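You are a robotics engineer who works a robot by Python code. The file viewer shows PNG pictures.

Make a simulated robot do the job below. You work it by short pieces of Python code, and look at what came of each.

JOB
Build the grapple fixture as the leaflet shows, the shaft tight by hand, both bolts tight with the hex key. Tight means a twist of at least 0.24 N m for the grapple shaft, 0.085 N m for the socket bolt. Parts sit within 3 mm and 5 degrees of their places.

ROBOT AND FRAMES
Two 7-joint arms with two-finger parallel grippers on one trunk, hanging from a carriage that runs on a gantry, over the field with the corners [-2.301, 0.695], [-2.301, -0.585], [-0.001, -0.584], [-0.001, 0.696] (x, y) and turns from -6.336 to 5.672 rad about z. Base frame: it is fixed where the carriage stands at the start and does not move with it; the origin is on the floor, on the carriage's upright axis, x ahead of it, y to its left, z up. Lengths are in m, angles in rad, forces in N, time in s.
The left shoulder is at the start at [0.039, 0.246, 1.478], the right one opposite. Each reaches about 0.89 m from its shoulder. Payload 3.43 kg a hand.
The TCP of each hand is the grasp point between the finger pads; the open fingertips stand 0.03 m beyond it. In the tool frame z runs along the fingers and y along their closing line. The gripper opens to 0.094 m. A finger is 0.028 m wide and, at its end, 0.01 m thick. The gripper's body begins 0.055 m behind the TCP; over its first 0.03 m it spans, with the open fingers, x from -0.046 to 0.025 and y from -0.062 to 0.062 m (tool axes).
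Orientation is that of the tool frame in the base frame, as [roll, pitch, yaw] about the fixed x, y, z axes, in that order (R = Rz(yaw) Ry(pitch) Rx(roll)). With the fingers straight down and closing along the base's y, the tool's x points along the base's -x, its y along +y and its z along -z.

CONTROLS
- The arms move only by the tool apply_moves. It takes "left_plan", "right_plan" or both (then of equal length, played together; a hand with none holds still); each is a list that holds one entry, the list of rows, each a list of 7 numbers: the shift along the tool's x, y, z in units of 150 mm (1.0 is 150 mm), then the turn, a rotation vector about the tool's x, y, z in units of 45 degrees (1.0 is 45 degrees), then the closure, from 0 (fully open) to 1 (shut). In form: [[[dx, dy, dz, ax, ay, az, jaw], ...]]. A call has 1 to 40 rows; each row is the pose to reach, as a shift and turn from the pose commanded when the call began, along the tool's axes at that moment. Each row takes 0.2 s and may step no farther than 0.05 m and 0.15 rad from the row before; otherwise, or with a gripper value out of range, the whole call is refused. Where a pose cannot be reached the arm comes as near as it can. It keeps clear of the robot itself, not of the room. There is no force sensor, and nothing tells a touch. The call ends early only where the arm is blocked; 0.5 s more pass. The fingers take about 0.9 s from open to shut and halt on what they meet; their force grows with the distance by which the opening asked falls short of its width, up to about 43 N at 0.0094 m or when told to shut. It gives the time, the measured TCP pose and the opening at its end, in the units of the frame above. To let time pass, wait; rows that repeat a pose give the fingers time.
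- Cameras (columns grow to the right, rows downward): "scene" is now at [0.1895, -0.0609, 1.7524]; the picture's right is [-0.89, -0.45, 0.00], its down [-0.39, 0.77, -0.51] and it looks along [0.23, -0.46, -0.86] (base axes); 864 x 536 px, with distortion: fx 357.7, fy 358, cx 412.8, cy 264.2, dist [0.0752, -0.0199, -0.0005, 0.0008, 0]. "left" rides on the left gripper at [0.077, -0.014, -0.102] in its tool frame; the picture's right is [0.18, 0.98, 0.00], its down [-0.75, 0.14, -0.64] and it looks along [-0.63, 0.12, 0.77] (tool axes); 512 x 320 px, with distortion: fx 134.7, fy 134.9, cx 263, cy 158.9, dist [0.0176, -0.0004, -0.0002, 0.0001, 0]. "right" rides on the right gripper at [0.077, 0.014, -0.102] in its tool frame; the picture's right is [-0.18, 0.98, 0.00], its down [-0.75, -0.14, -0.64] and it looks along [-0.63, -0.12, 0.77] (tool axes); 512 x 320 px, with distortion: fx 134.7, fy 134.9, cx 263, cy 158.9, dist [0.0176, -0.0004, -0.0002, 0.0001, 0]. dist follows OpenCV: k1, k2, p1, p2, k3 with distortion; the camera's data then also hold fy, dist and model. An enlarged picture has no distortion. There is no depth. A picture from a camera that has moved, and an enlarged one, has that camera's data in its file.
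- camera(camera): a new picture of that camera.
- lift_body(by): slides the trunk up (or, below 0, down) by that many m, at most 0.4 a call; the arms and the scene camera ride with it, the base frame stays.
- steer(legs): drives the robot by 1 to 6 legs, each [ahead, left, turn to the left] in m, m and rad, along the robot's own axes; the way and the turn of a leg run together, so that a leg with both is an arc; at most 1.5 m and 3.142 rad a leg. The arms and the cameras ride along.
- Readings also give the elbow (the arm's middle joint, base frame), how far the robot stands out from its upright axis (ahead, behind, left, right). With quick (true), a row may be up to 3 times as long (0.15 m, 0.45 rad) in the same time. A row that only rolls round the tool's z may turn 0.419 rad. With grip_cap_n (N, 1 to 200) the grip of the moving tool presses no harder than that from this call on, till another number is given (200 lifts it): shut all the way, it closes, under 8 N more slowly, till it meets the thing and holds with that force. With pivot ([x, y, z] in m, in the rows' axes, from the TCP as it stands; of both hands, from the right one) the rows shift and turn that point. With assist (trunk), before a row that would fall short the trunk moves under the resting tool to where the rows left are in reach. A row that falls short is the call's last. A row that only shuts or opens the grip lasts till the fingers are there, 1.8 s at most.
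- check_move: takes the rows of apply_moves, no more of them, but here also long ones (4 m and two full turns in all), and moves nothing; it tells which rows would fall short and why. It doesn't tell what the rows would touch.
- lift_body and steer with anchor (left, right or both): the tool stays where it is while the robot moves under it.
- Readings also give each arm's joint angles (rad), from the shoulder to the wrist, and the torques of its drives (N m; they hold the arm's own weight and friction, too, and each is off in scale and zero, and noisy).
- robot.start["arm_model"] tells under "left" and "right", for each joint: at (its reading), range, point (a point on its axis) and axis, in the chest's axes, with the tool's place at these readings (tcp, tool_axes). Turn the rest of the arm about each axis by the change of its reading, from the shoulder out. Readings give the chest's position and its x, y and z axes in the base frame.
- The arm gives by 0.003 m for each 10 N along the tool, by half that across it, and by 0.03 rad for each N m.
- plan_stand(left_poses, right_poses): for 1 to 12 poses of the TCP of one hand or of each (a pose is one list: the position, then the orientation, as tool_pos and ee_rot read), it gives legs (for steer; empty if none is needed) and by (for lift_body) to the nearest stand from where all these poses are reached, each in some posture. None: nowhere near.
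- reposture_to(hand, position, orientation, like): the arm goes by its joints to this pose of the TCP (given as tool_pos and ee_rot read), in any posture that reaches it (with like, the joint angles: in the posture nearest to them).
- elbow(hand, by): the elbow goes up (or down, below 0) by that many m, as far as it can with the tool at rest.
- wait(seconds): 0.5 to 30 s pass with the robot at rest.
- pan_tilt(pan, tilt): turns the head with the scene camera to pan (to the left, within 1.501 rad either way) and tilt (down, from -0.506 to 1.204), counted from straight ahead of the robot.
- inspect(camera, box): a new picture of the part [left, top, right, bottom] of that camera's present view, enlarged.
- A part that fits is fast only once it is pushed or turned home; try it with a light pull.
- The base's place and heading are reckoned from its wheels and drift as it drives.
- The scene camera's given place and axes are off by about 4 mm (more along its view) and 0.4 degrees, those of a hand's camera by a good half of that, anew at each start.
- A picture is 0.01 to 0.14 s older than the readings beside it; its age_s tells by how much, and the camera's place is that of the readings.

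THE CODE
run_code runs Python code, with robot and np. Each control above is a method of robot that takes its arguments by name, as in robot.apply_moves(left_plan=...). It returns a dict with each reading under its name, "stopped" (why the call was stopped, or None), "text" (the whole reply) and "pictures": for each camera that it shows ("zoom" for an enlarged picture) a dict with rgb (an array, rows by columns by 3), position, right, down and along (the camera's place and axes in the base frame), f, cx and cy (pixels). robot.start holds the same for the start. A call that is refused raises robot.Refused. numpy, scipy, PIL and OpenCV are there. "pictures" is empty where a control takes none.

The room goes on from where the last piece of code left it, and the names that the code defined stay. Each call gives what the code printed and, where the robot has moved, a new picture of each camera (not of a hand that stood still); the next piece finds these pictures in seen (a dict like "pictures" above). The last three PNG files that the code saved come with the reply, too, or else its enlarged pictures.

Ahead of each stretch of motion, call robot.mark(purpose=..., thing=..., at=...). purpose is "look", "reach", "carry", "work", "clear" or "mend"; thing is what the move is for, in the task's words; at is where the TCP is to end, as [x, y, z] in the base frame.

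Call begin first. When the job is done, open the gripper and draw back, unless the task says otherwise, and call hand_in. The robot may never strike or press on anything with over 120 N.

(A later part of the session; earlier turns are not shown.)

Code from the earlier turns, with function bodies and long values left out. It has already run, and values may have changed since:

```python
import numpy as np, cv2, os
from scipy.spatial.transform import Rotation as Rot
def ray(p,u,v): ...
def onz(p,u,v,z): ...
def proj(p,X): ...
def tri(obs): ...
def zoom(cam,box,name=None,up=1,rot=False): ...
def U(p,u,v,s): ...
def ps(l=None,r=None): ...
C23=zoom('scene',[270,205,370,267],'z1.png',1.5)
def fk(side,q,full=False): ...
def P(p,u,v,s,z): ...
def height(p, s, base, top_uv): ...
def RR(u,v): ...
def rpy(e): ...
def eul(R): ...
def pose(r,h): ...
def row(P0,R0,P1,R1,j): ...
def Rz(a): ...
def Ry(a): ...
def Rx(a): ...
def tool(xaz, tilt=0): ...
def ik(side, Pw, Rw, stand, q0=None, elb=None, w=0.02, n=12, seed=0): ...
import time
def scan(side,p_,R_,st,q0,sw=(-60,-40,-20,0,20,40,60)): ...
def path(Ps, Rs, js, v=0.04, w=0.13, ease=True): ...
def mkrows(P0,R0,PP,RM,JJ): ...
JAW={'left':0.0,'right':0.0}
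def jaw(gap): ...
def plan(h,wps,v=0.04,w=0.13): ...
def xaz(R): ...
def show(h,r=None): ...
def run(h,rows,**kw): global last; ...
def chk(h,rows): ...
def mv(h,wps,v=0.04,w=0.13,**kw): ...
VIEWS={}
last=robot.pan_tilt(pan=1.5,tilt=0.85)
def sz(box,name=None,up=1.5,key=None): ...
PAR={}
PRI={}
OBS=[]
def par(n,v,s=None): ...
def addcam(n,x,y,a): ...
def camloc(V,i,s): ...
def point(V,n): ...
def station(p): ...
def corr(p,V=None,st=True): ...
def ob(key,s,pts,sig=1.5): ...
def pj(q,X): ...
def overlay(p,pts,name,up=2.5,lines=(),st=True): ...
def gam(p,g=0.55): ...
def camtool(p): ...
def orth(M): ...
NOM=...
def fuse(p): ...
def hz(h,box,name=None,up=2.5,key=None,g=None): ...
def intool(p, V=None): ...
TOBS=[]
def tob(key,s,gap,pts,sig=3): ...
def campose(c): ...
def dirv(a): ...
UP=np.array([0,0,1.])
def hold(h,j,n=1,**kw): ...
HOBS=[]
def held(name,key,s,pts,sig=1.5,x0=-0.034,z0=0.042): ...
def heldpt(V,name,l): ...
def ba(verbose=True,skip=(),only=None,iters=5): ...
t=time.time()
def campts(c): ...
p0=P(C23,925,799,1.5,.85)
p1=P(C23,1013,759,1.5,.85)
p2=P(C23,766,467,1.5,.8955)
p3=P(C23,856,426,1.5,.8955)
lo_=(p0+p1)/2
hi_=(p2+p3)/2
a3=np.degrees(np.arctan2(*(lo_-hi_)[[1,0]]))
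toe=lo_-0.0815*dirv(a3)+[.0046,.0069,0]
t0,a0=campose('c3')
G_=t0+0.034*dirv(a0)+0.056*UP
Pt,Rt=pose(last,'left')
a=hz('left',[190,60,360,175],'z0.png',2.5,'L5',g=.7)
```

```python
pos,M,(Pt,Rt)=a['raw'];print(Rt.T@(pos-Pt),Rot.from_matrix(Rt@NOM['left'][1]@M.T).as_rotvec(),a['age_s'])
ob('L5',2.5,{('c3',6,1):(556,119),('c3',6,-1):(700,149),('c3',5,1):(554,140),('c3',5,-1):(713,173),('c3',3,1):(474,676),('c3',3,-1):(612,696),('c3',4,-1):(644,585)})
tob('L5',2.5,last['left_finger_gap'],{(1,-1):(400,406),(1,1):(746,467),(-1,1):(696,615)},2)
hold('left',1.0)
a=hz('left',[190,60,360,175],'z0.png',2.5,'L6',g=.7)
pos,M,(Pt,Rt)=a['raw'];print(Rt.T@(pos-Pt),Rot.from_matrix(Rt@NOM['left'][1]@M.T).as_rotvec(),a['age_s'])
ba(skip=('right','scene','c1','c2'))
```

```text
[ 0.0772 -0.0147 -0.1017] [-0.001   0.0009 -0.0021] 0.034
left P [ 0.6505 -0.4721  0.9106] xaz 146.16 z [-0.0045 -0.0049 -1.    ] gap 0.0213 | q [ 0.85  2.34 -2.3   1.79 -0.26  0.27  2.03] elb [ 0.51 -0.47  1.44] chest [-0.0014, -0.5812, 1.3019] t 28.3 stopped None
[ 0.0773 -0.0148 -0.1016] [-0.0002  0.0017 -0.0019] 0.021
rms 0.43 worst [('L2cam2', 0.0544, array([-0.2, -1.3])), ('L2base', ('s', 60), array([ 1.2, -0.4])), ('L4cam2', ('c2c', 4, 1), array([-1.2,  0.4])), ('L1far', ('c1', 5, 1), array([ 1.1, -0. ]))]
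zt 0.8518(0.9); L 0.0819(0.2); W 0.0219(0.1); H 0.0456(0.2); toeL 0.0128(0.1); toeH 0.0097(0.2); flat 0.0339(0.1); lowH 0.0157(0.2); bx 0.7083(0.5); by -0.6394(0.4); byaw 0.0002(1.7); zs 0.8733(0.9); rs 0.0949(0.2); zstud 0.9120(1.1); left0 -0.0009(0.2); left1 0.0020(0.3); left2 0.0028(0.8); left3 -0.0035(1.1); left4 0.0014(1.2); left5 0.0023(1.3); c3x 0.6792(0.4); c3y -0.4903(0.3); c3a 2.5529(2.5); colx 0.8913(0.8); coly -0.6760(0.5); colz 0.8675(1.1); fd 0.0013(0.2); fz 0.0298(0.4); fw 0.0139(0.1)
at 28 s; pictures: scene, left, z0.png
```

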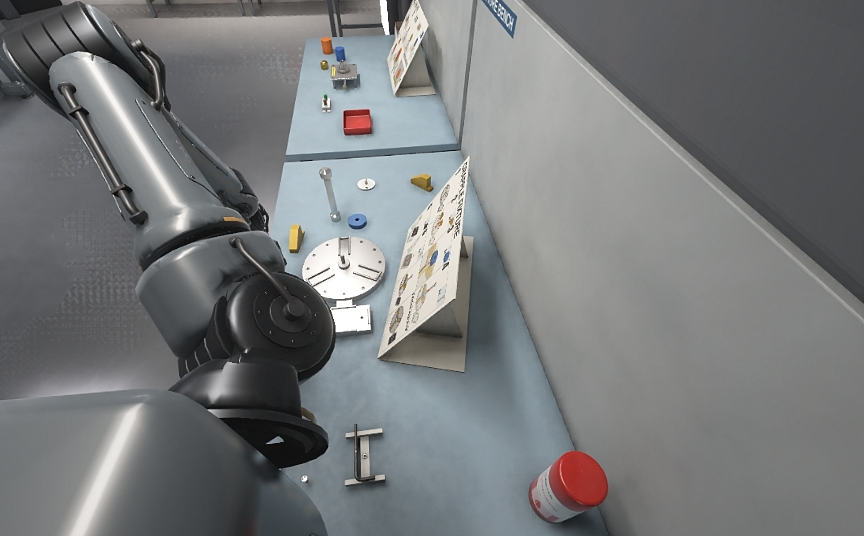

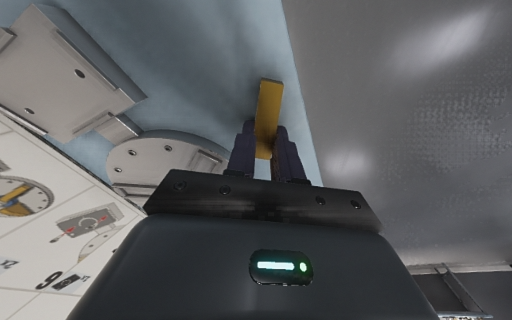

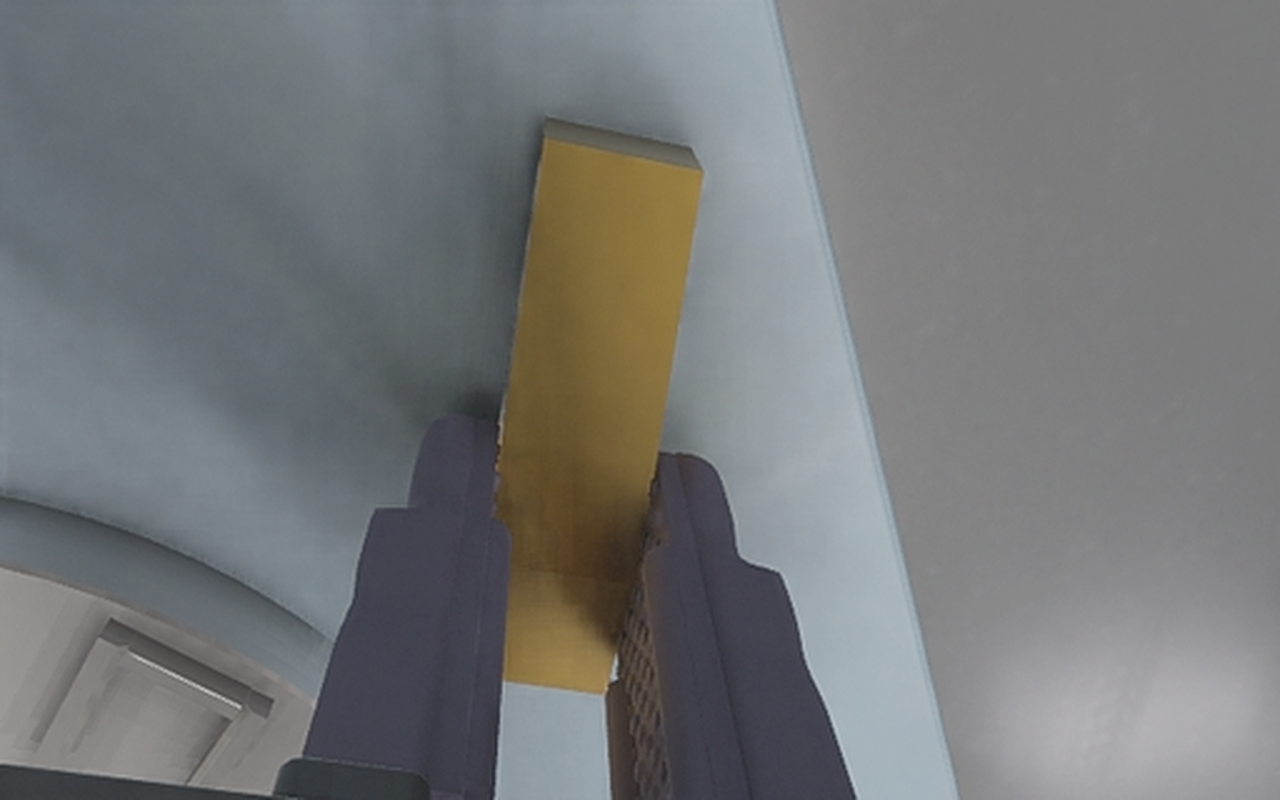

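```python
held('h3','L6',2.5,{(6,1):(546,117),(6,-1):(691,147),(5,1):(544,138),(5,-1):(704,171)},x0=-.034,z0=.0585)
B=np.array([PAR['bx'],PAR['by'],0])
def local(X,a): d=np.array(X)-B;return np.array([d@dirv(a),d@dirv(a+90),X[2]])
# slot B floor corners and rails, from two views
print('floor corner',local(tri([U(corr(VIEWS['L2base']),414,586,2.5),U(corr(VIEWS['L1base']),497,655,2.5),U(corr(VIEWS['L0cam2']),268,149,2.5)])[0],0))
print('outer foot',local(tri([U(corr(VIEWS['L2base']),667,668,2.5),U(corr(VIEWS['L1base']),660,718,2.5),U(corr(VIEWS['S1base']),551,270,1.5)])[0],0))
q=corr(VIEWS['L4'])
for uv in ((598,296),(806,344),(622,302),(787,340),(628,338),(763,365),(625,345),(760,373)): print(uv,local(P(q,*uv,2.5,.876),120))
ba(only=('h3','left'))
Pt,Rt=pose(last,'left')
over=B+dirv(120)*(0.0165-PAR['h3x'])+UP*(0.871+PAR['h3z']+0.014);print(over)
robot.mark(purpose='carry',thing='cam to the near slot',at=(over-0.014*UP).tolist())
mv('left',[(Pt+0.012*UP,tool(146)),(Pt+[0.004,-0.02,0.04],tool(141)),(over+[-0.004,0.012,0.008],tool(122)),(over,tool(120))],v=0.028)
a=hz('left',[190,45,360,160],'z0.png',2.5,'L7',g=.8)
b=sz([290,225,390,305],'z1.png',1.5,'S7')
```

```text
floor corner [ 0.099  -0.0127  0.8701]
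outer foot [0.1036 0.0171 0.8729]
(598, 296) [0.1038 0.0163 0.876 ]
(806, 344) [ 0.1033 -0.0164  0.876 ]
(622, 302) [0.1036 0.0126 0.876 ]
(787, 340) [ 0.1033 -0.0133  0.876 ]
(628, 338) [0.0991 0.0108 0.876 ]
(763, 365) [ 0.0993 -0.0107  0.876 ]
(625, 345) [0.0981 0.0111 0.876 ]
(760, 373) [ 0.0981 -0.0105  0.876 ]
rms 0.43 worst [('L2cam2', 0.0544, array([-0.2, -1.3])), ('L2base', ('s', 60), array([ 1.2, -0.4])), ('L4cam2', ('c2c', 4, 1), array([-1.2,  0.4])), ('L1far', ('c1', 5, 1), array([ 1.1, -0. ]))]
left0 -0.0009(0.2); left1 0.0020(0.3); left2 0.0029(0.8); left3 -0.0034(1.1); left4 0.0012(1.2); left5 0.0025(1.3); h3x -0.0328(0.5); h3y -0.0001(0.2); h3z 0.0581(1.7); h3p -0.0014(10.3); h3a -0.0013(2.6); h3r -0.0009(4.6)
[ 0.6837 -0.5967  0.9431]
left P [ 0.6847 -0.5985  0.9409] xaz 119.98 z [ 0.002  -0.0046 -1.    ] gap 0.021 | q [ 0.61  2.24 -1.89  1.83 -0.36  0.3   1.83] elb [ 0.53 -0.53  1.45] chest [-0.0015, -0.5811, 1.3019] t 30.3 stopped None
at 30 s; pictures: scene, left, z0.png, z1.png
```

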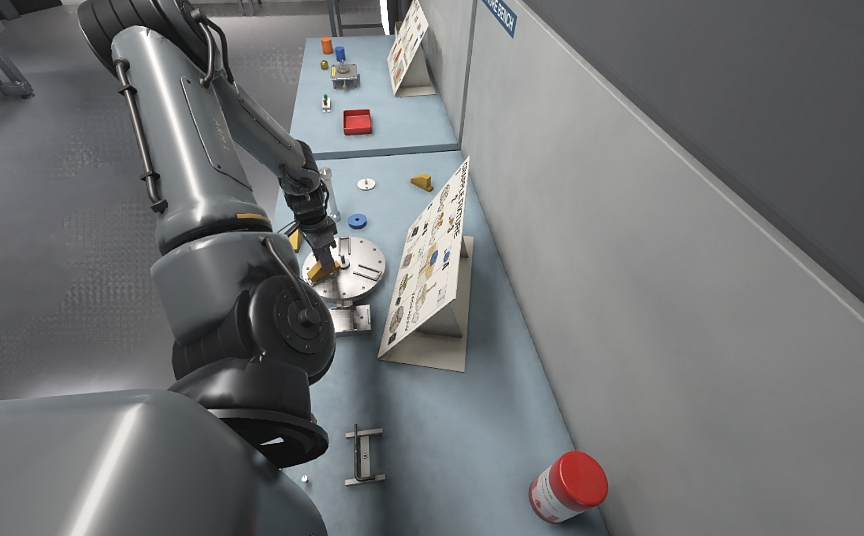

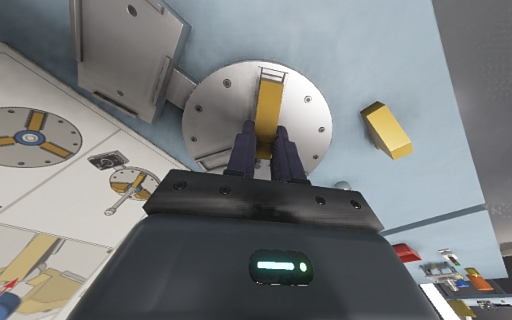

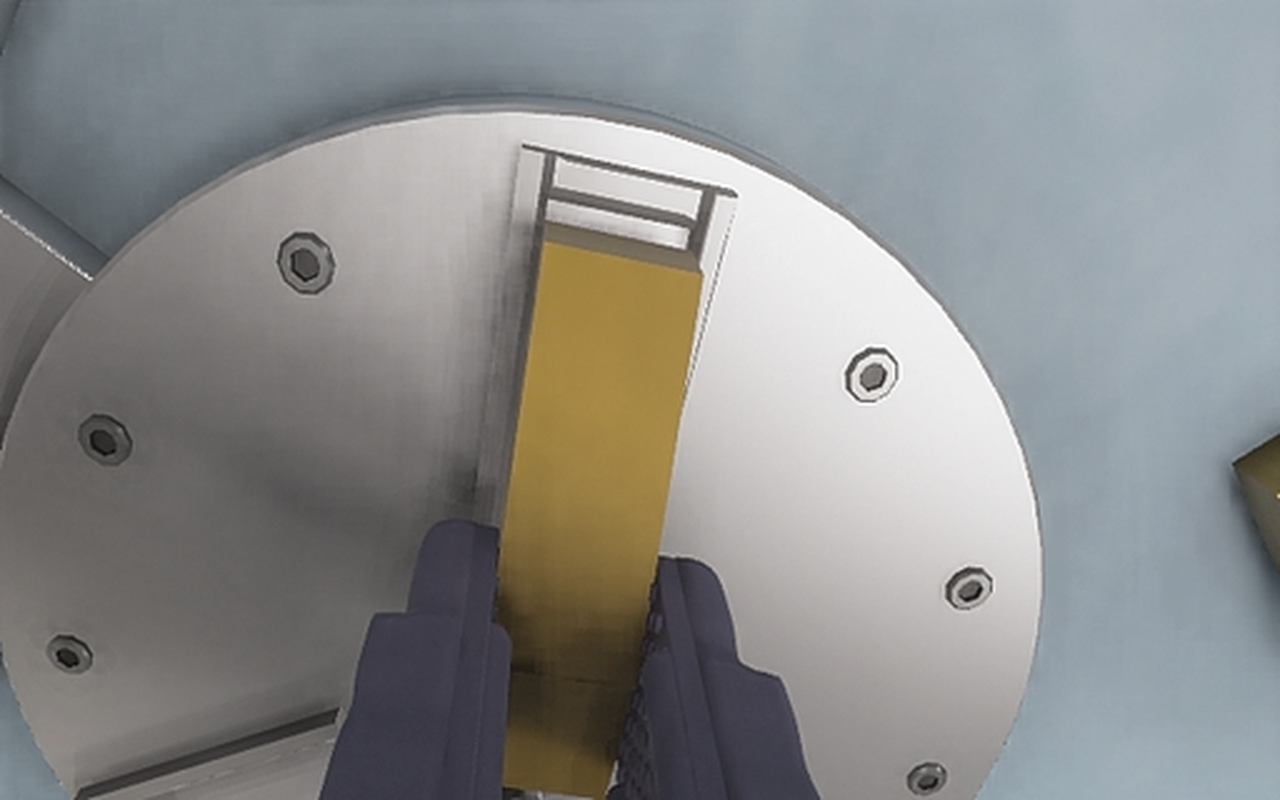

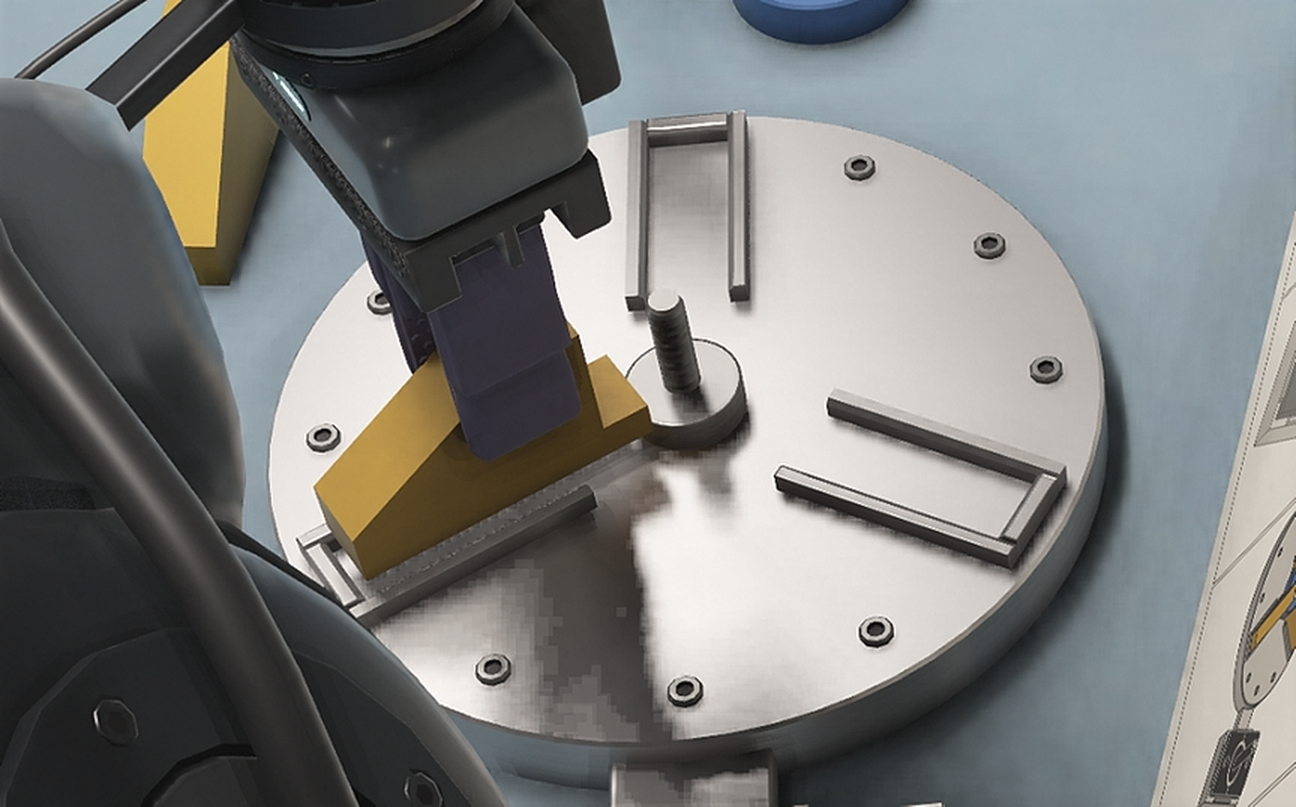

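```python
ob('L7',2.5,{('s',150):(305,265),('s',180):(103,442),('s',210):(68,656),('s',90):(873,377),('s',60):(970,590),('s',30):(928,780)})
HOBS.clear()
held('h3','L7',2.5,{(6,1):(546,221),(6,-1):(691,251),(5,1):(544,241),(5,-1):(703,273),(3,-1):(605,797)})
ba(only=('h3','left','b','z'))
B=np.array([PAR['bx'],PAR['by'],0])
def truetool(p):
    # tool pose at this view, by the fitted camera
    q=corr(p);t=intool(p);M=np.stack([q['right'],q['down'],q['along']],1);N=np.stack([t['right'],t['down'],t['along']],1);R=M@N.T
    return q['position']-R@t['position'],R
def camrel(name,key,a):
    Pt,Rt=truetool(VIEWS[key]);out=[local(Pt+Rt@heldpt(PAR,name,[s,0,0]),a) for s in (0,PAR['L'])];print('toe',out[0],'end',out[1],'tool',Pt,'z',Rt[:,2]);return out
o=camrel('h3','L7',120)
# hub radius
q=corr(VIEWS['S1base'])
print([np.linalg.norm(local(P(q,*uv,1.5,.8808),0)[:2]).round(4) for uv in ((547,472),(642,468),(596,507),(598,435))])
```

```text
rms 0.44 worst [('L2cam2', 0.0544, array([-0.2, -1.3])), ('L2base', ('s', 60), array([ 1.2, -0.5])), ('L1far', ('c1', 5, 1), array([ 1.2, -0. ])), ('L4cam2', ('c2c', 4, 1), array([-1.2,  0.4]))]
zt 0.8518(0.9); bx 0.7082(0.4); by -0.6394(0.3); byaw 0.0002(1.6); zs 0.8733(0.9); zstud 0.9120(1.0); left0 -0.0009(0.2); left1 0.0020(0.3); left2 0.0027(0.7); left3 -0.0035(1.1); left4 0.0012(1.2); left5 0.0029(1.2); h3x -0.0330(0.5); h3y -0.0000(0.1); h3z 0.0590(0.9); h3p -0.0082(9.5); h3a -0.0010(2.3); h3r -0.0013(4.0)
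toe [0.0143 0.0003 0.8827] end [0.0963 0.0004 0.8816] tool [ 0.6841 -0.5983  0.9412] z [ 0.003  -0.0038 -1.    ]
[np.float64(0.0154), np.float64(0.0157), np.float64(0.0163), np.float64(0.0154)]
at 30 s; pictures: none, as the robot has not moved
```

```python
def rel(h,ds,j=None,turn=None,**kw):
    # world-frame offsets from the present aim
    P0,R0=pose(last,h);rows=[]
    for i,d in enumerate(ds):
        R1=R0 if turn is None else turn[i]@R0
        rows.append(row(P0,R0,P0+np.array(d,float),R1,JAW[h] if j is None else (j[i] if np.ndim(j) else j)))
    return run(h,rows,**kw)
d=0.0022*dirv(120)-0.0003*dirv(210)
rel('left',[d,d-0.003*UP,d-0.008*UP,d-0.0113*UP])
a=hz('left',[190,45,360,160],'z0.png',2.5,'L8',g=.8)
b=sz([290,225,390,305],'z1.png',1.5,'S8')
```

```text
left P [ 0.6833 -0.5969  0.9298] xaz 119.98 z [ 0.003  -0.0064 -1.    ] gap 0.021 | q [ 0.62  2.22 -1.92  1.81 -0.34  0.28  1.83] elb [ 0.53 -0.54  1.44] chest [-0.0013, -0.5815, 1.3019] t 31.4 stopped None
at 31 s; pictures: scene, left, z0.png, z1.png
```

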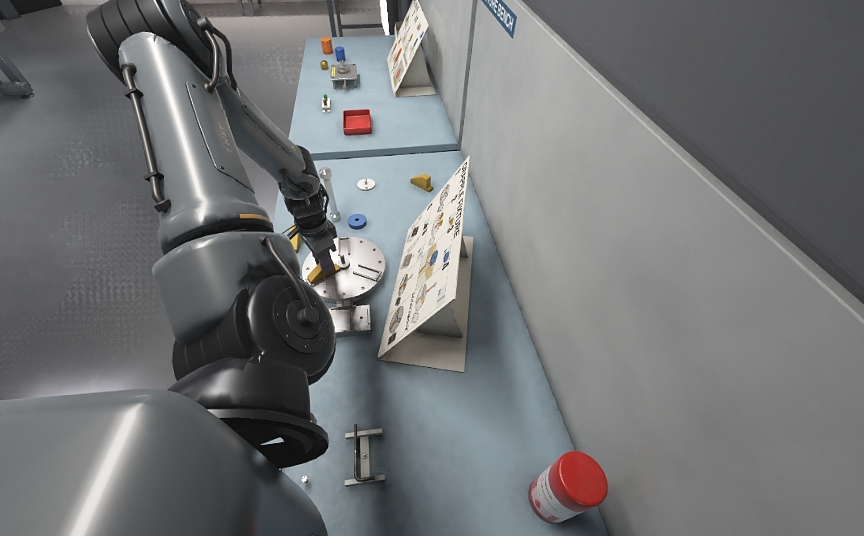

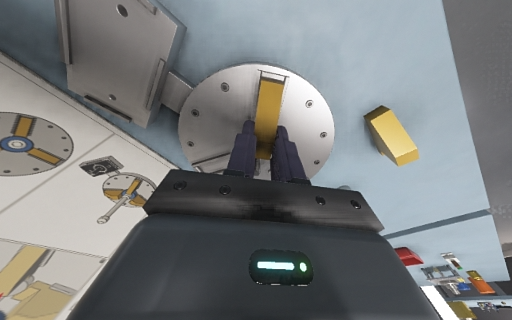

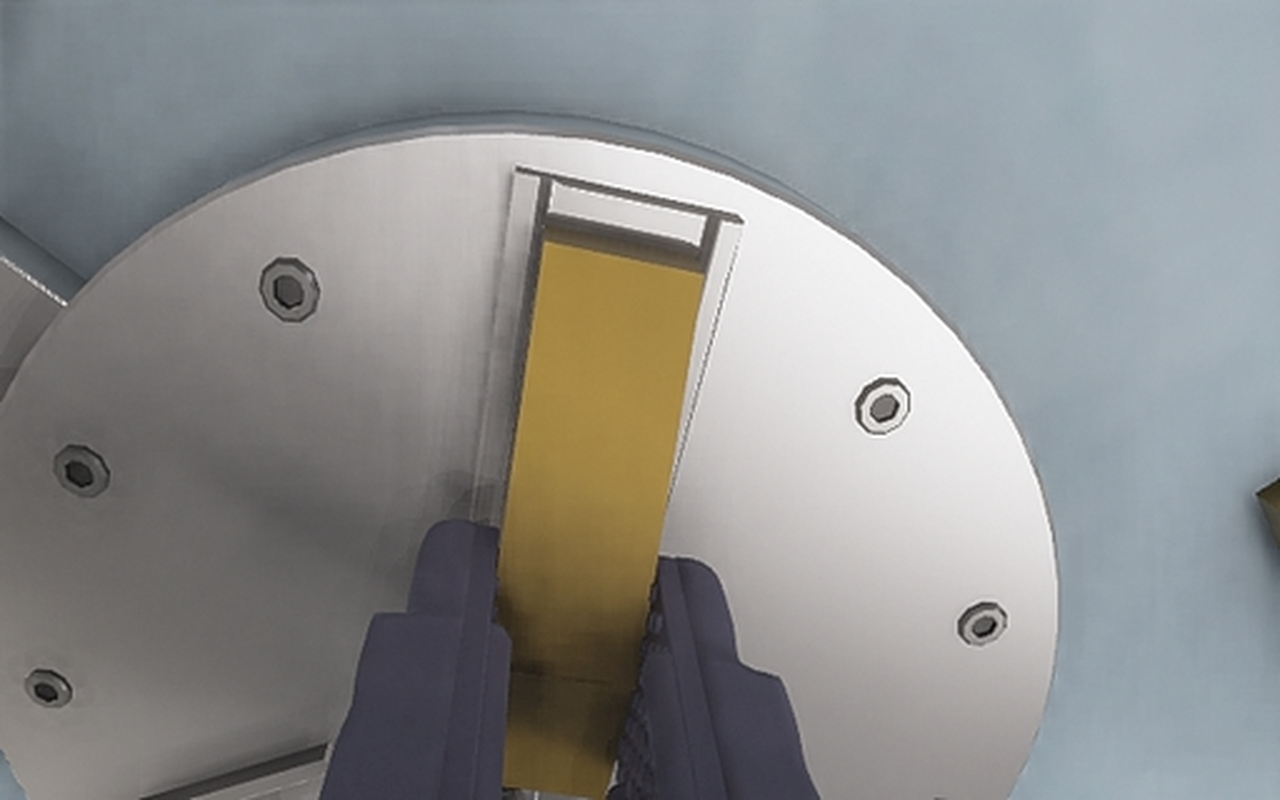

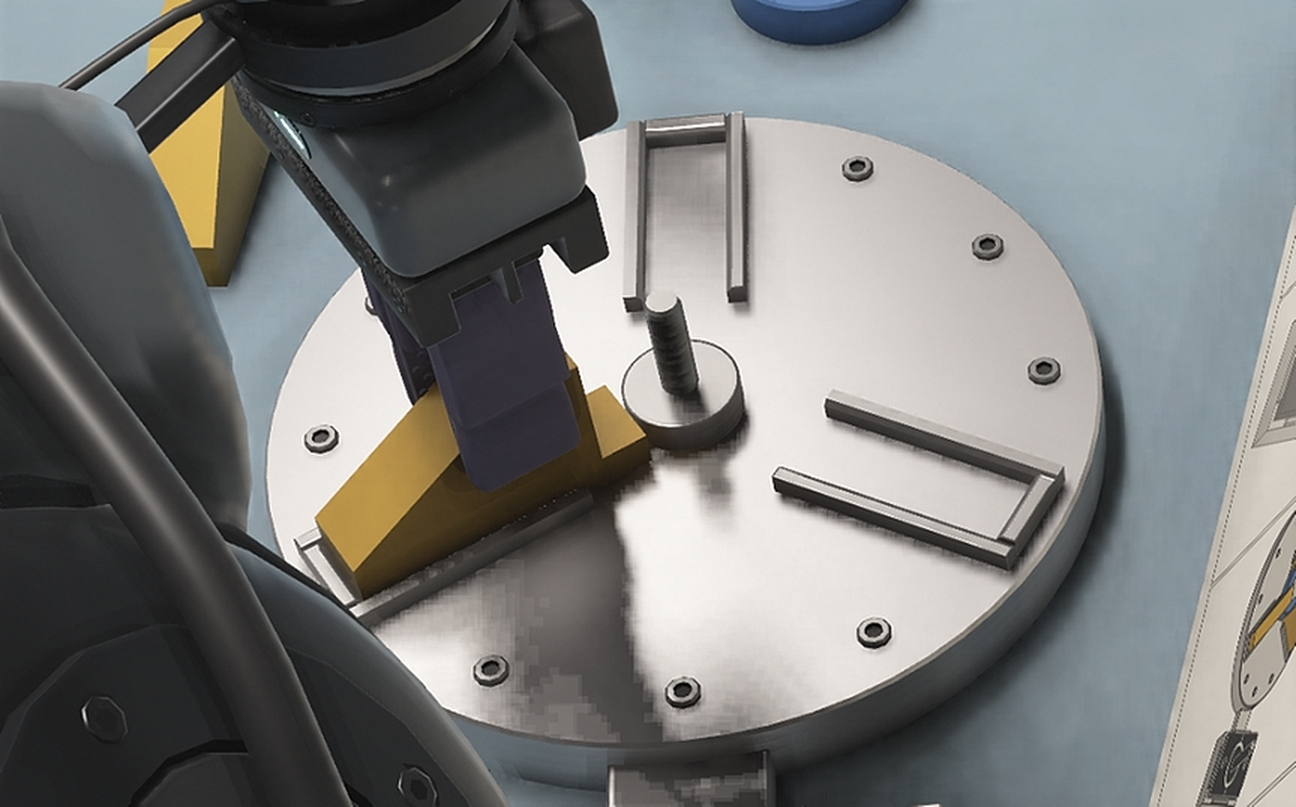

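```python
ob('L8',2.5,{('s',150):(288,292),('s',180):(79,473),('s',210):(46,690),('s',90):(884,408),('s',60):(984,626)})
ba(only=('h3','left','b','z'));B=np.array([PAR['bx'],PAR['by'],0]);o=camrel('h3','L8',120)
Pt,Rt=pose(last,'left')
robot.mark(purpose='clear',thing='cam in the near slot',at=(Pt+0.04*UP).tolist())
hold('left',jaw(.048))
t0,a0=campose('c2c');G_=t0+0.034*dirv(a0)+0.057*UP;print(G_,a0)
robot.mark(purpose='reach',thing='second cam',at=G_.tolist())
mv('left',[(Pt+0.032*UP,tool(120)),(Pt+[0.04,0.025,0.045],tool(136)),(G_+[-0.008,-0.005,0.04],tool(a0-2)),(G_+0.018*UP,tool(a0)),(G_,tool(a0))],v=0.035)
a=hz('left',[190,60,360,175],'z0.png',2.5,'L9',g=.7)
overlay(gam(a,.7),[],'z0.png',2.5,campts('c2c'))
b=sz([290,225,390,305],'z1.png',1.5,'S9')
```

```text
rms 0.43 worst [('L2cam2', 0.0544, array([-0.1, -1.3])), ('L2base', ('s', 60), array([ 1.2, -0.5])), ('L4cam2', ('c2c', 4, 1), array([-1.2,  0.4])), ('L1far', ('c1', 5, 1), array([ 1.2, -0. ]))]
zt 0.8519(0.9); bx 0.7081(0.4); by -0.6394(0.3); byaw -0.0001(1.5); zs 0.8733(0.8); zstud 0.9120(1.0); left0 -0.0008(0.2); left1 0.0020(0.3); left2 0.0026(0.7); left3 -0.0036(1.1); left4 0.0011(1.1); left5 0.0030(1.2); h3x -0.0330(0.4); h3y -0.0000(0.1); h3z 0.0589(0.9); h3p -0.0082(9.5); h3a -0.0009(2.3); h3r -0.0014(4.0)
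toe [ 0.0159 -0.0001  0.8717] end [ 0.0978 -0.      0.8705] tool [ 0.6836 -0.5967  0.9301] z [ 0.0029 -0.0058 -1.    ]
left P [ 0.6835 -0.5946  0.93  ] xaz 119.98 z [ 0.0002  0.0048 -1.    ] gap 0.0482 | q [ 0.62  2.21 -1.91  1.81 -0.35  0.28  1.83] elb [ 0.54 -0.53  1.44] chest [-0.0014, -0.5813, 1.3019] t 32.2 stopped None
[ 0.8358 -0.5041  0.9089] 171.91282809283203
left P [ 0.8369 -0.5032  0.9083] xaz 171.89 z [ 0.0032 -0.0061 -1.    ] gap 0.0482 | q [ 1.15  1.99 -2.41  0.98 -0.45  0.72  2.42] elb [ 0.57 -0.53  1.33] chest [-0.0013, -0.5812, 1.3019] t 34.7 stopped None
at 35 s; pictures: scene, left, z0.png, z1.png
```

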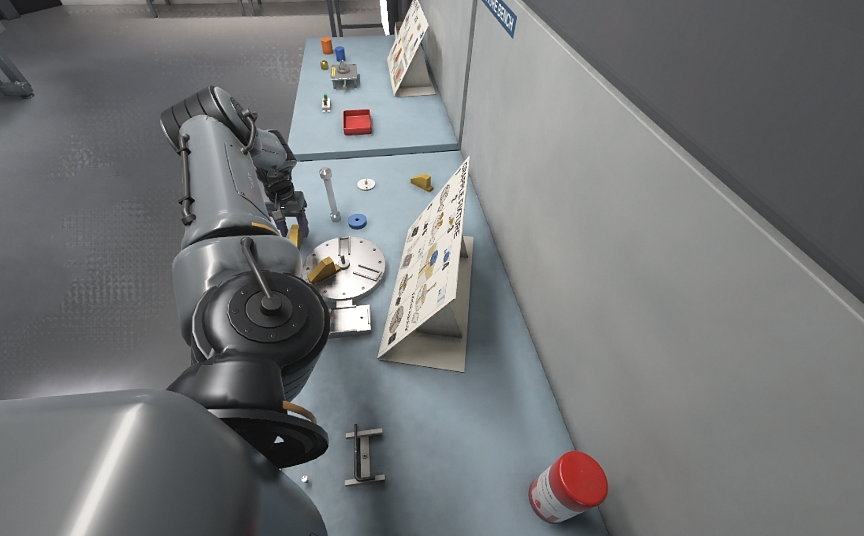

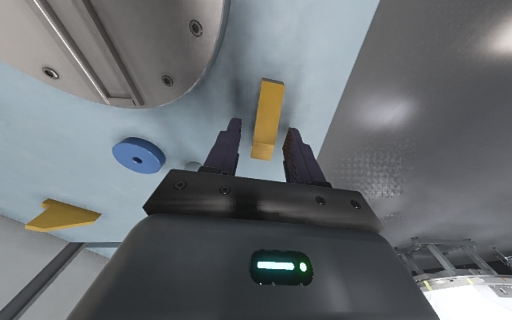

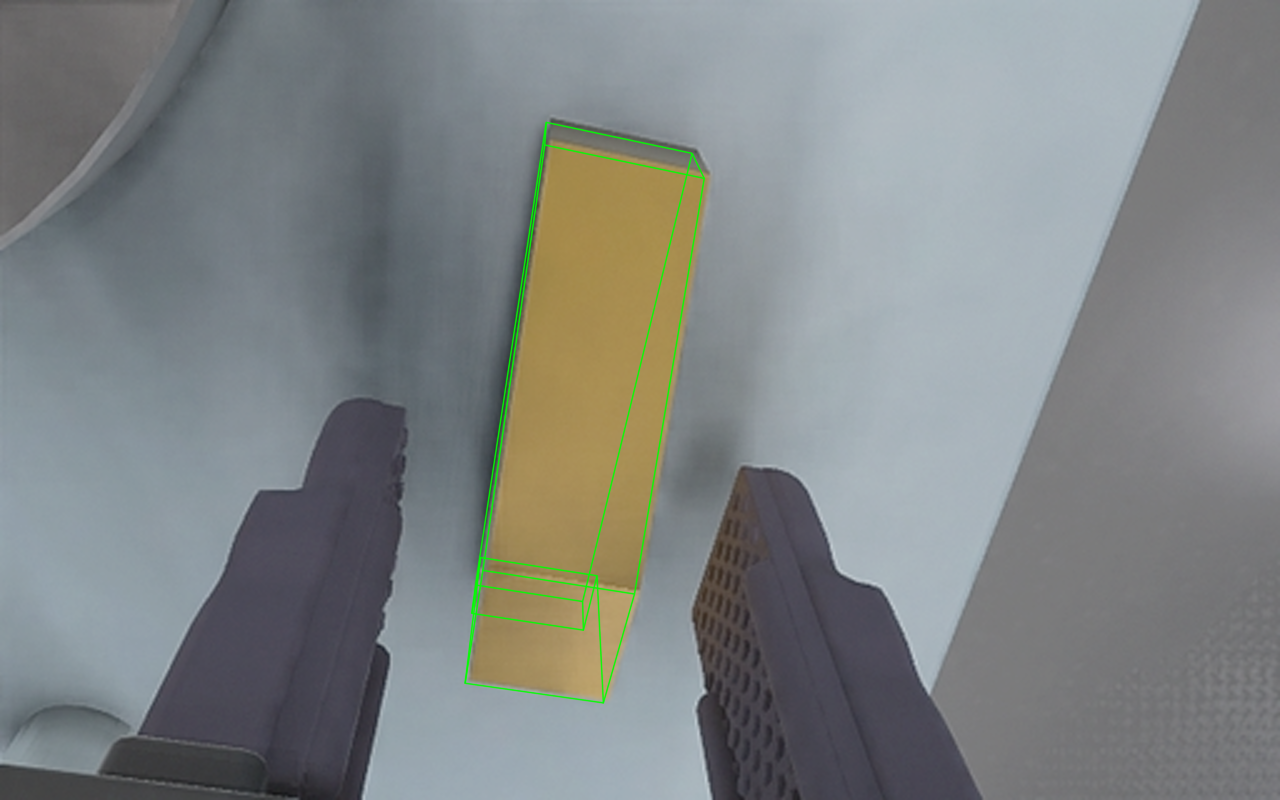

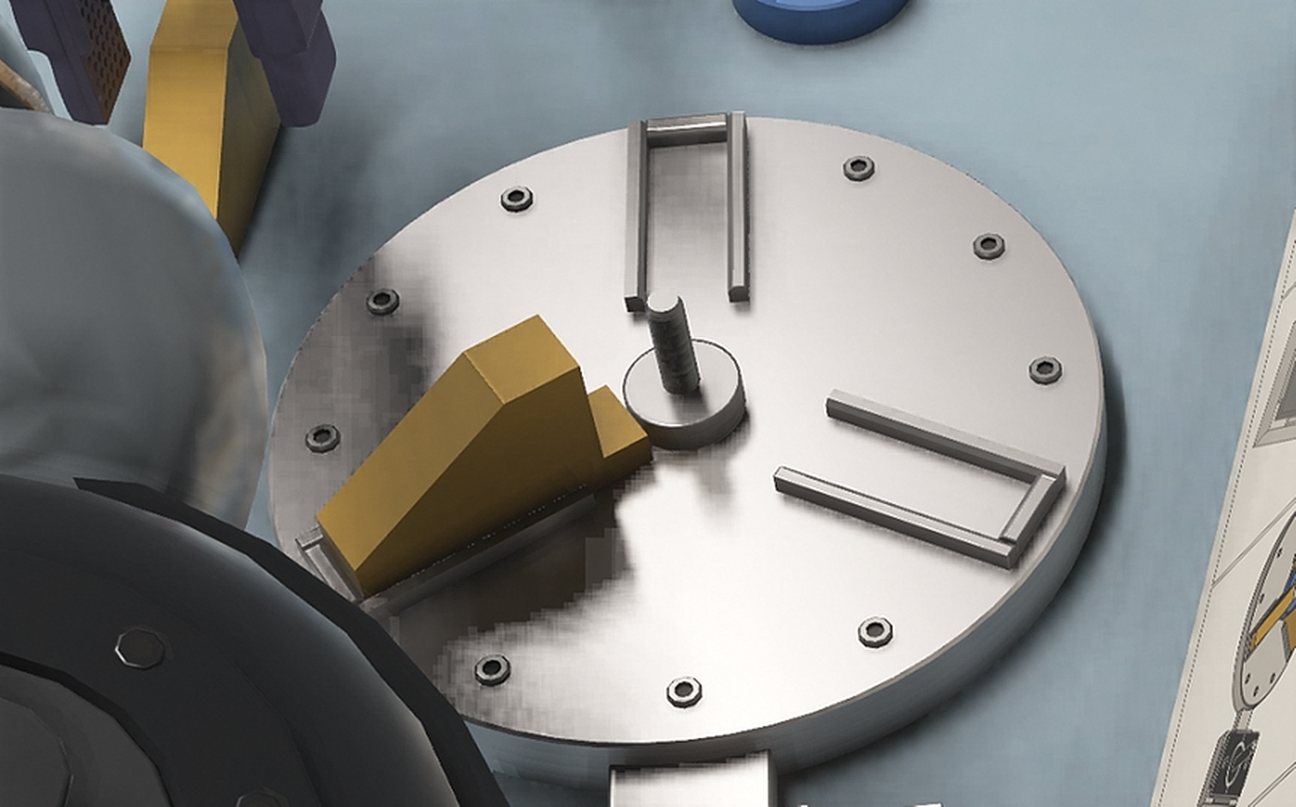

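```python
hold('left',1.0)
assert 0.0195<last['left_finger_gap']<0.0225
Pt,Rt=pose(last,'left')
over=B+dirv(0)*(0.0168+0.0335)+UP*(0.871+0.0565+0.015);print(over)
robot.mark(purpose='carry',thing='second cam to the far slot',at=(over-0.015*UP).tolist())
rows=plan('left',[(Pt+0.012*UP,tool(171)),(Pt+[-0.015,-0.012,0.045],tool(150)),([0.785,-0.575,0.958],tool(90)),([0.768,-0.628,0.954],tool(25)),(over,tool(0))],v=0.028,w=0.14)
x=chk('left',rows)
if 'short' not in x['text']:
    run('left',rows)
    a=hz('left',[190,45,360,160],'z0.png',2.5,'L10',g=.8)
    b=sz([290,210,400,300],'z1.png',1.5,'S10')
```

```text
left P [ 0.8364 -0.503   0.9084] xaz 171.89 z [ 0.0032 -0.0061 -1.    ] gap 0.0213 | q [ 1.15  1.99 -2.4   0.98 -0.45  0.72  2.42] elb [ 0.56 -0.53  1.33] chest [-0.0015, -0.5812, 1.3019] t 35.8 stopped None
[ 0.7584 -0.6394  0.9425]
23 rows: every row is in reach
left P [ 0.7584 -0.6394  0.9425] xaz 0.23 z [ 0.001   0.0046 -1.    ] gap 0.0211 | q [-0.07  2.06 -1.61  1.55  0.12  0.5   0.09] elb [ 0.55 -0.66  1.43] chest [-0.0022, -0.58, 1.3011] t 41.4 stopped None
at 41 s; pictures: scene, left, z0.png, z1.png
```

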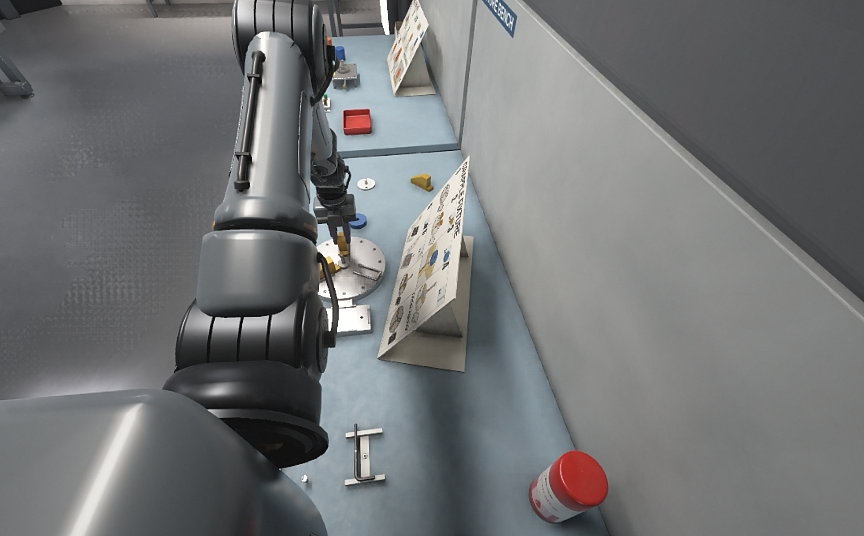

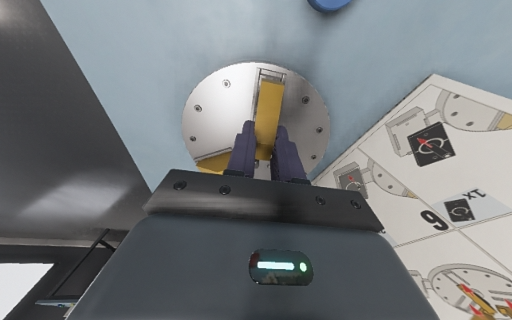

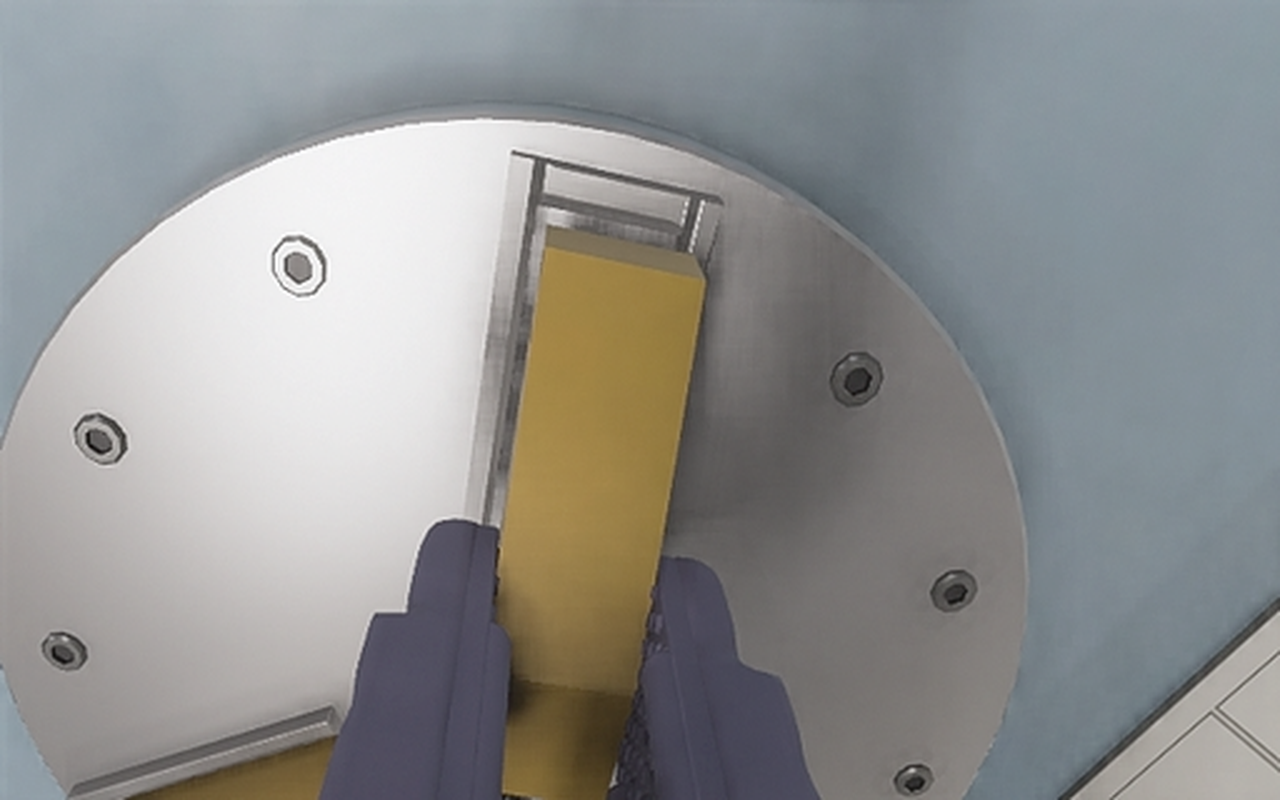

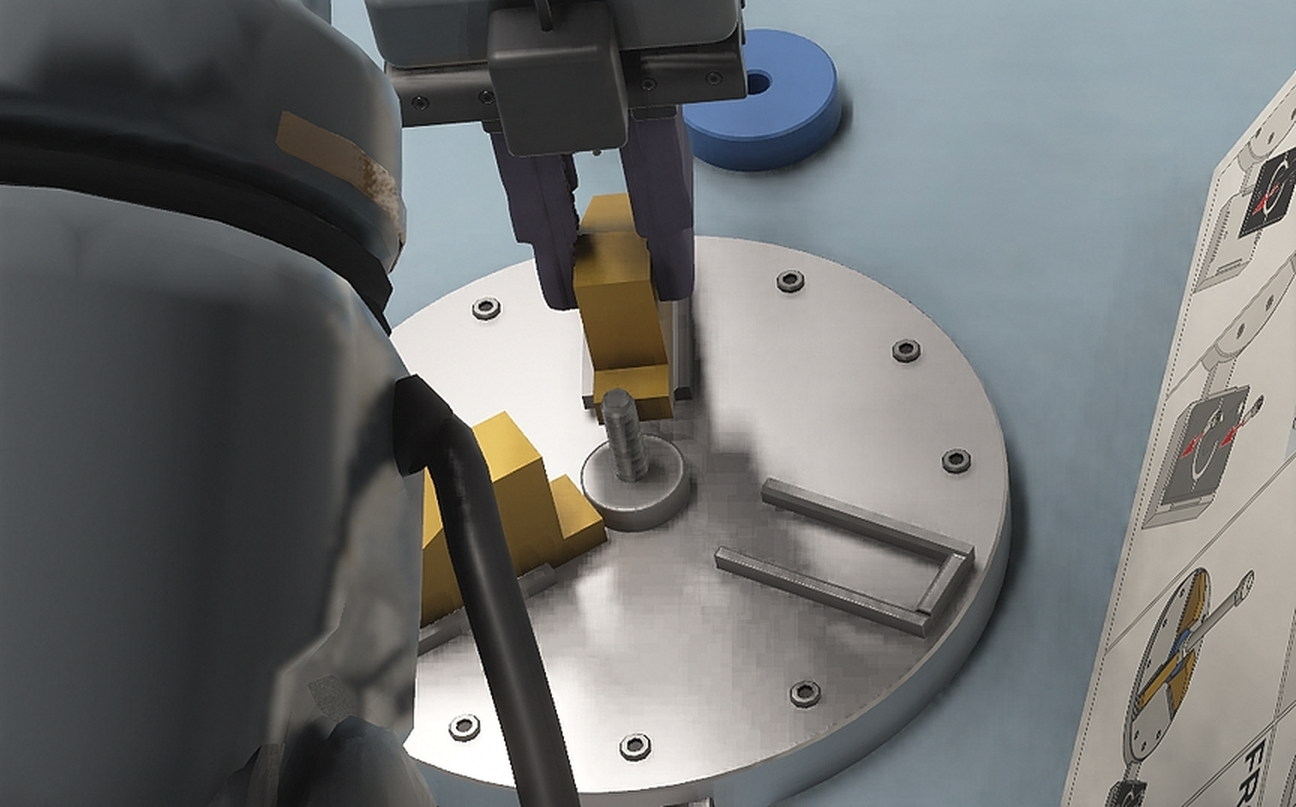

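```python
ob('L10',2.5,{('s',30):(298,267),('s',60):(99,440),('s',90):(63,652),('s',330):(857,381),('s',300):(955,593),('s',270):(915,782)})
held('h2','L10',2.5,{(6,1):(548,225),(6,-1):(694,255),(5,1):(547,245),(5,-1):(707,279)},z0=.0565)
PRI['h2z']=(.0565,.001)
ba(only=('h2','left','b','z','f'));B=np.array([PAR['bx'],PAR['by'],0]);o=camrel('h2','L10',0)
print(VIEWS['L10']['tool'])
```

```text
rms 0.43 worst [('L2cam2', 0.0544, array([-0.3, -1.3])), ('L2base', ('s', 60), array([ 1.2, -0.5])), ('L1far', ('c1', 5, 1), array([ 1.2, -0. ])), ('L4cam2', ('c2c', 4, 1), array([-1.1,  0.4]))]
zt 0.8516(0.7); flat 0.0339(0.1); bx 0.7084(0.2); by -0.6393(0.2); byaw 0.0010(1.4); zs 0.8730(0.6); zstud 0.9117(0.8); left0 -0.0009(0.2); left1 0.0019(0.3); left2 0.0030(0.5); left3 -0.0039(1.1); left4 0.0019(1.1); left5 0.0024(1.0); fd 0.0013(0.1); fz 0.0298(0.4); fw 0.0139(0.1); h2x -0.0332(0.3); h2y 0.0001(0.1); h2z 0.0565(0.8); h2p -0.0080(9.7); h2a 0.0011(2.5); h2r 0.0001(4.6)
toe [ 0.0156 -0.0016  0.8868] end [ 0.0975 -0.0013  0.8863] tool [ 0.7571 -0.6408  0.943 ] z [ 0.0016  0.0042 -1.    ]
(array([ 0.7574, -0.6401,  0.9427]), array([[ 1.    ,  0.0042,  0.0019],
       [ 0.0042, -1.    ,  0.0048],
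       [ 0.0019, -0.0048, -1.    ]]))
at 41 s; pictures: none, as the robot has not moved
```

```python
d=np.array([0.0008,0.0015,0])
rel('left',[d-0.003*UP,d-0.007*UP,d-0.012*UP,d-0.0155*UP])
a=hz('left',[190,45,360,160],'z0.png',2.5,'L11',g=.8)
b=sz([290,210,400,300],'z1.png',1.5,'S11')
r1=robot.camera(camera='right')['pictures']['right'];r0=dict(r1);r0['position']=r1['position']+0.177*UP
print('lamp',tri([(r0,189,80),(r1,176,88)]),tri([(r0,130,122),(r1,84,148)]))
```

```text
left P [ 0.7595 -0.6387  0.9281] xaz 0.11 z [-0.004   0.0026 -1.    ] gap 0.0213 | q [-0.06  2.02 -1.62  1.52  0.12  0.5   0.09] elb [ 0.56 -0.66  1.42] chest [-0.0023, -0.5801, 1.3012] t 42.4 stopped None
lamp (array([-0.8284, -0.8644,  0.2838]), [0.0035, 0.0035]) (array([-0.9069, -0.9113,  0.7438]), [0.0001, 0.0001])
at 42 s; pictures: scene, left, z0.png, z1.png
```

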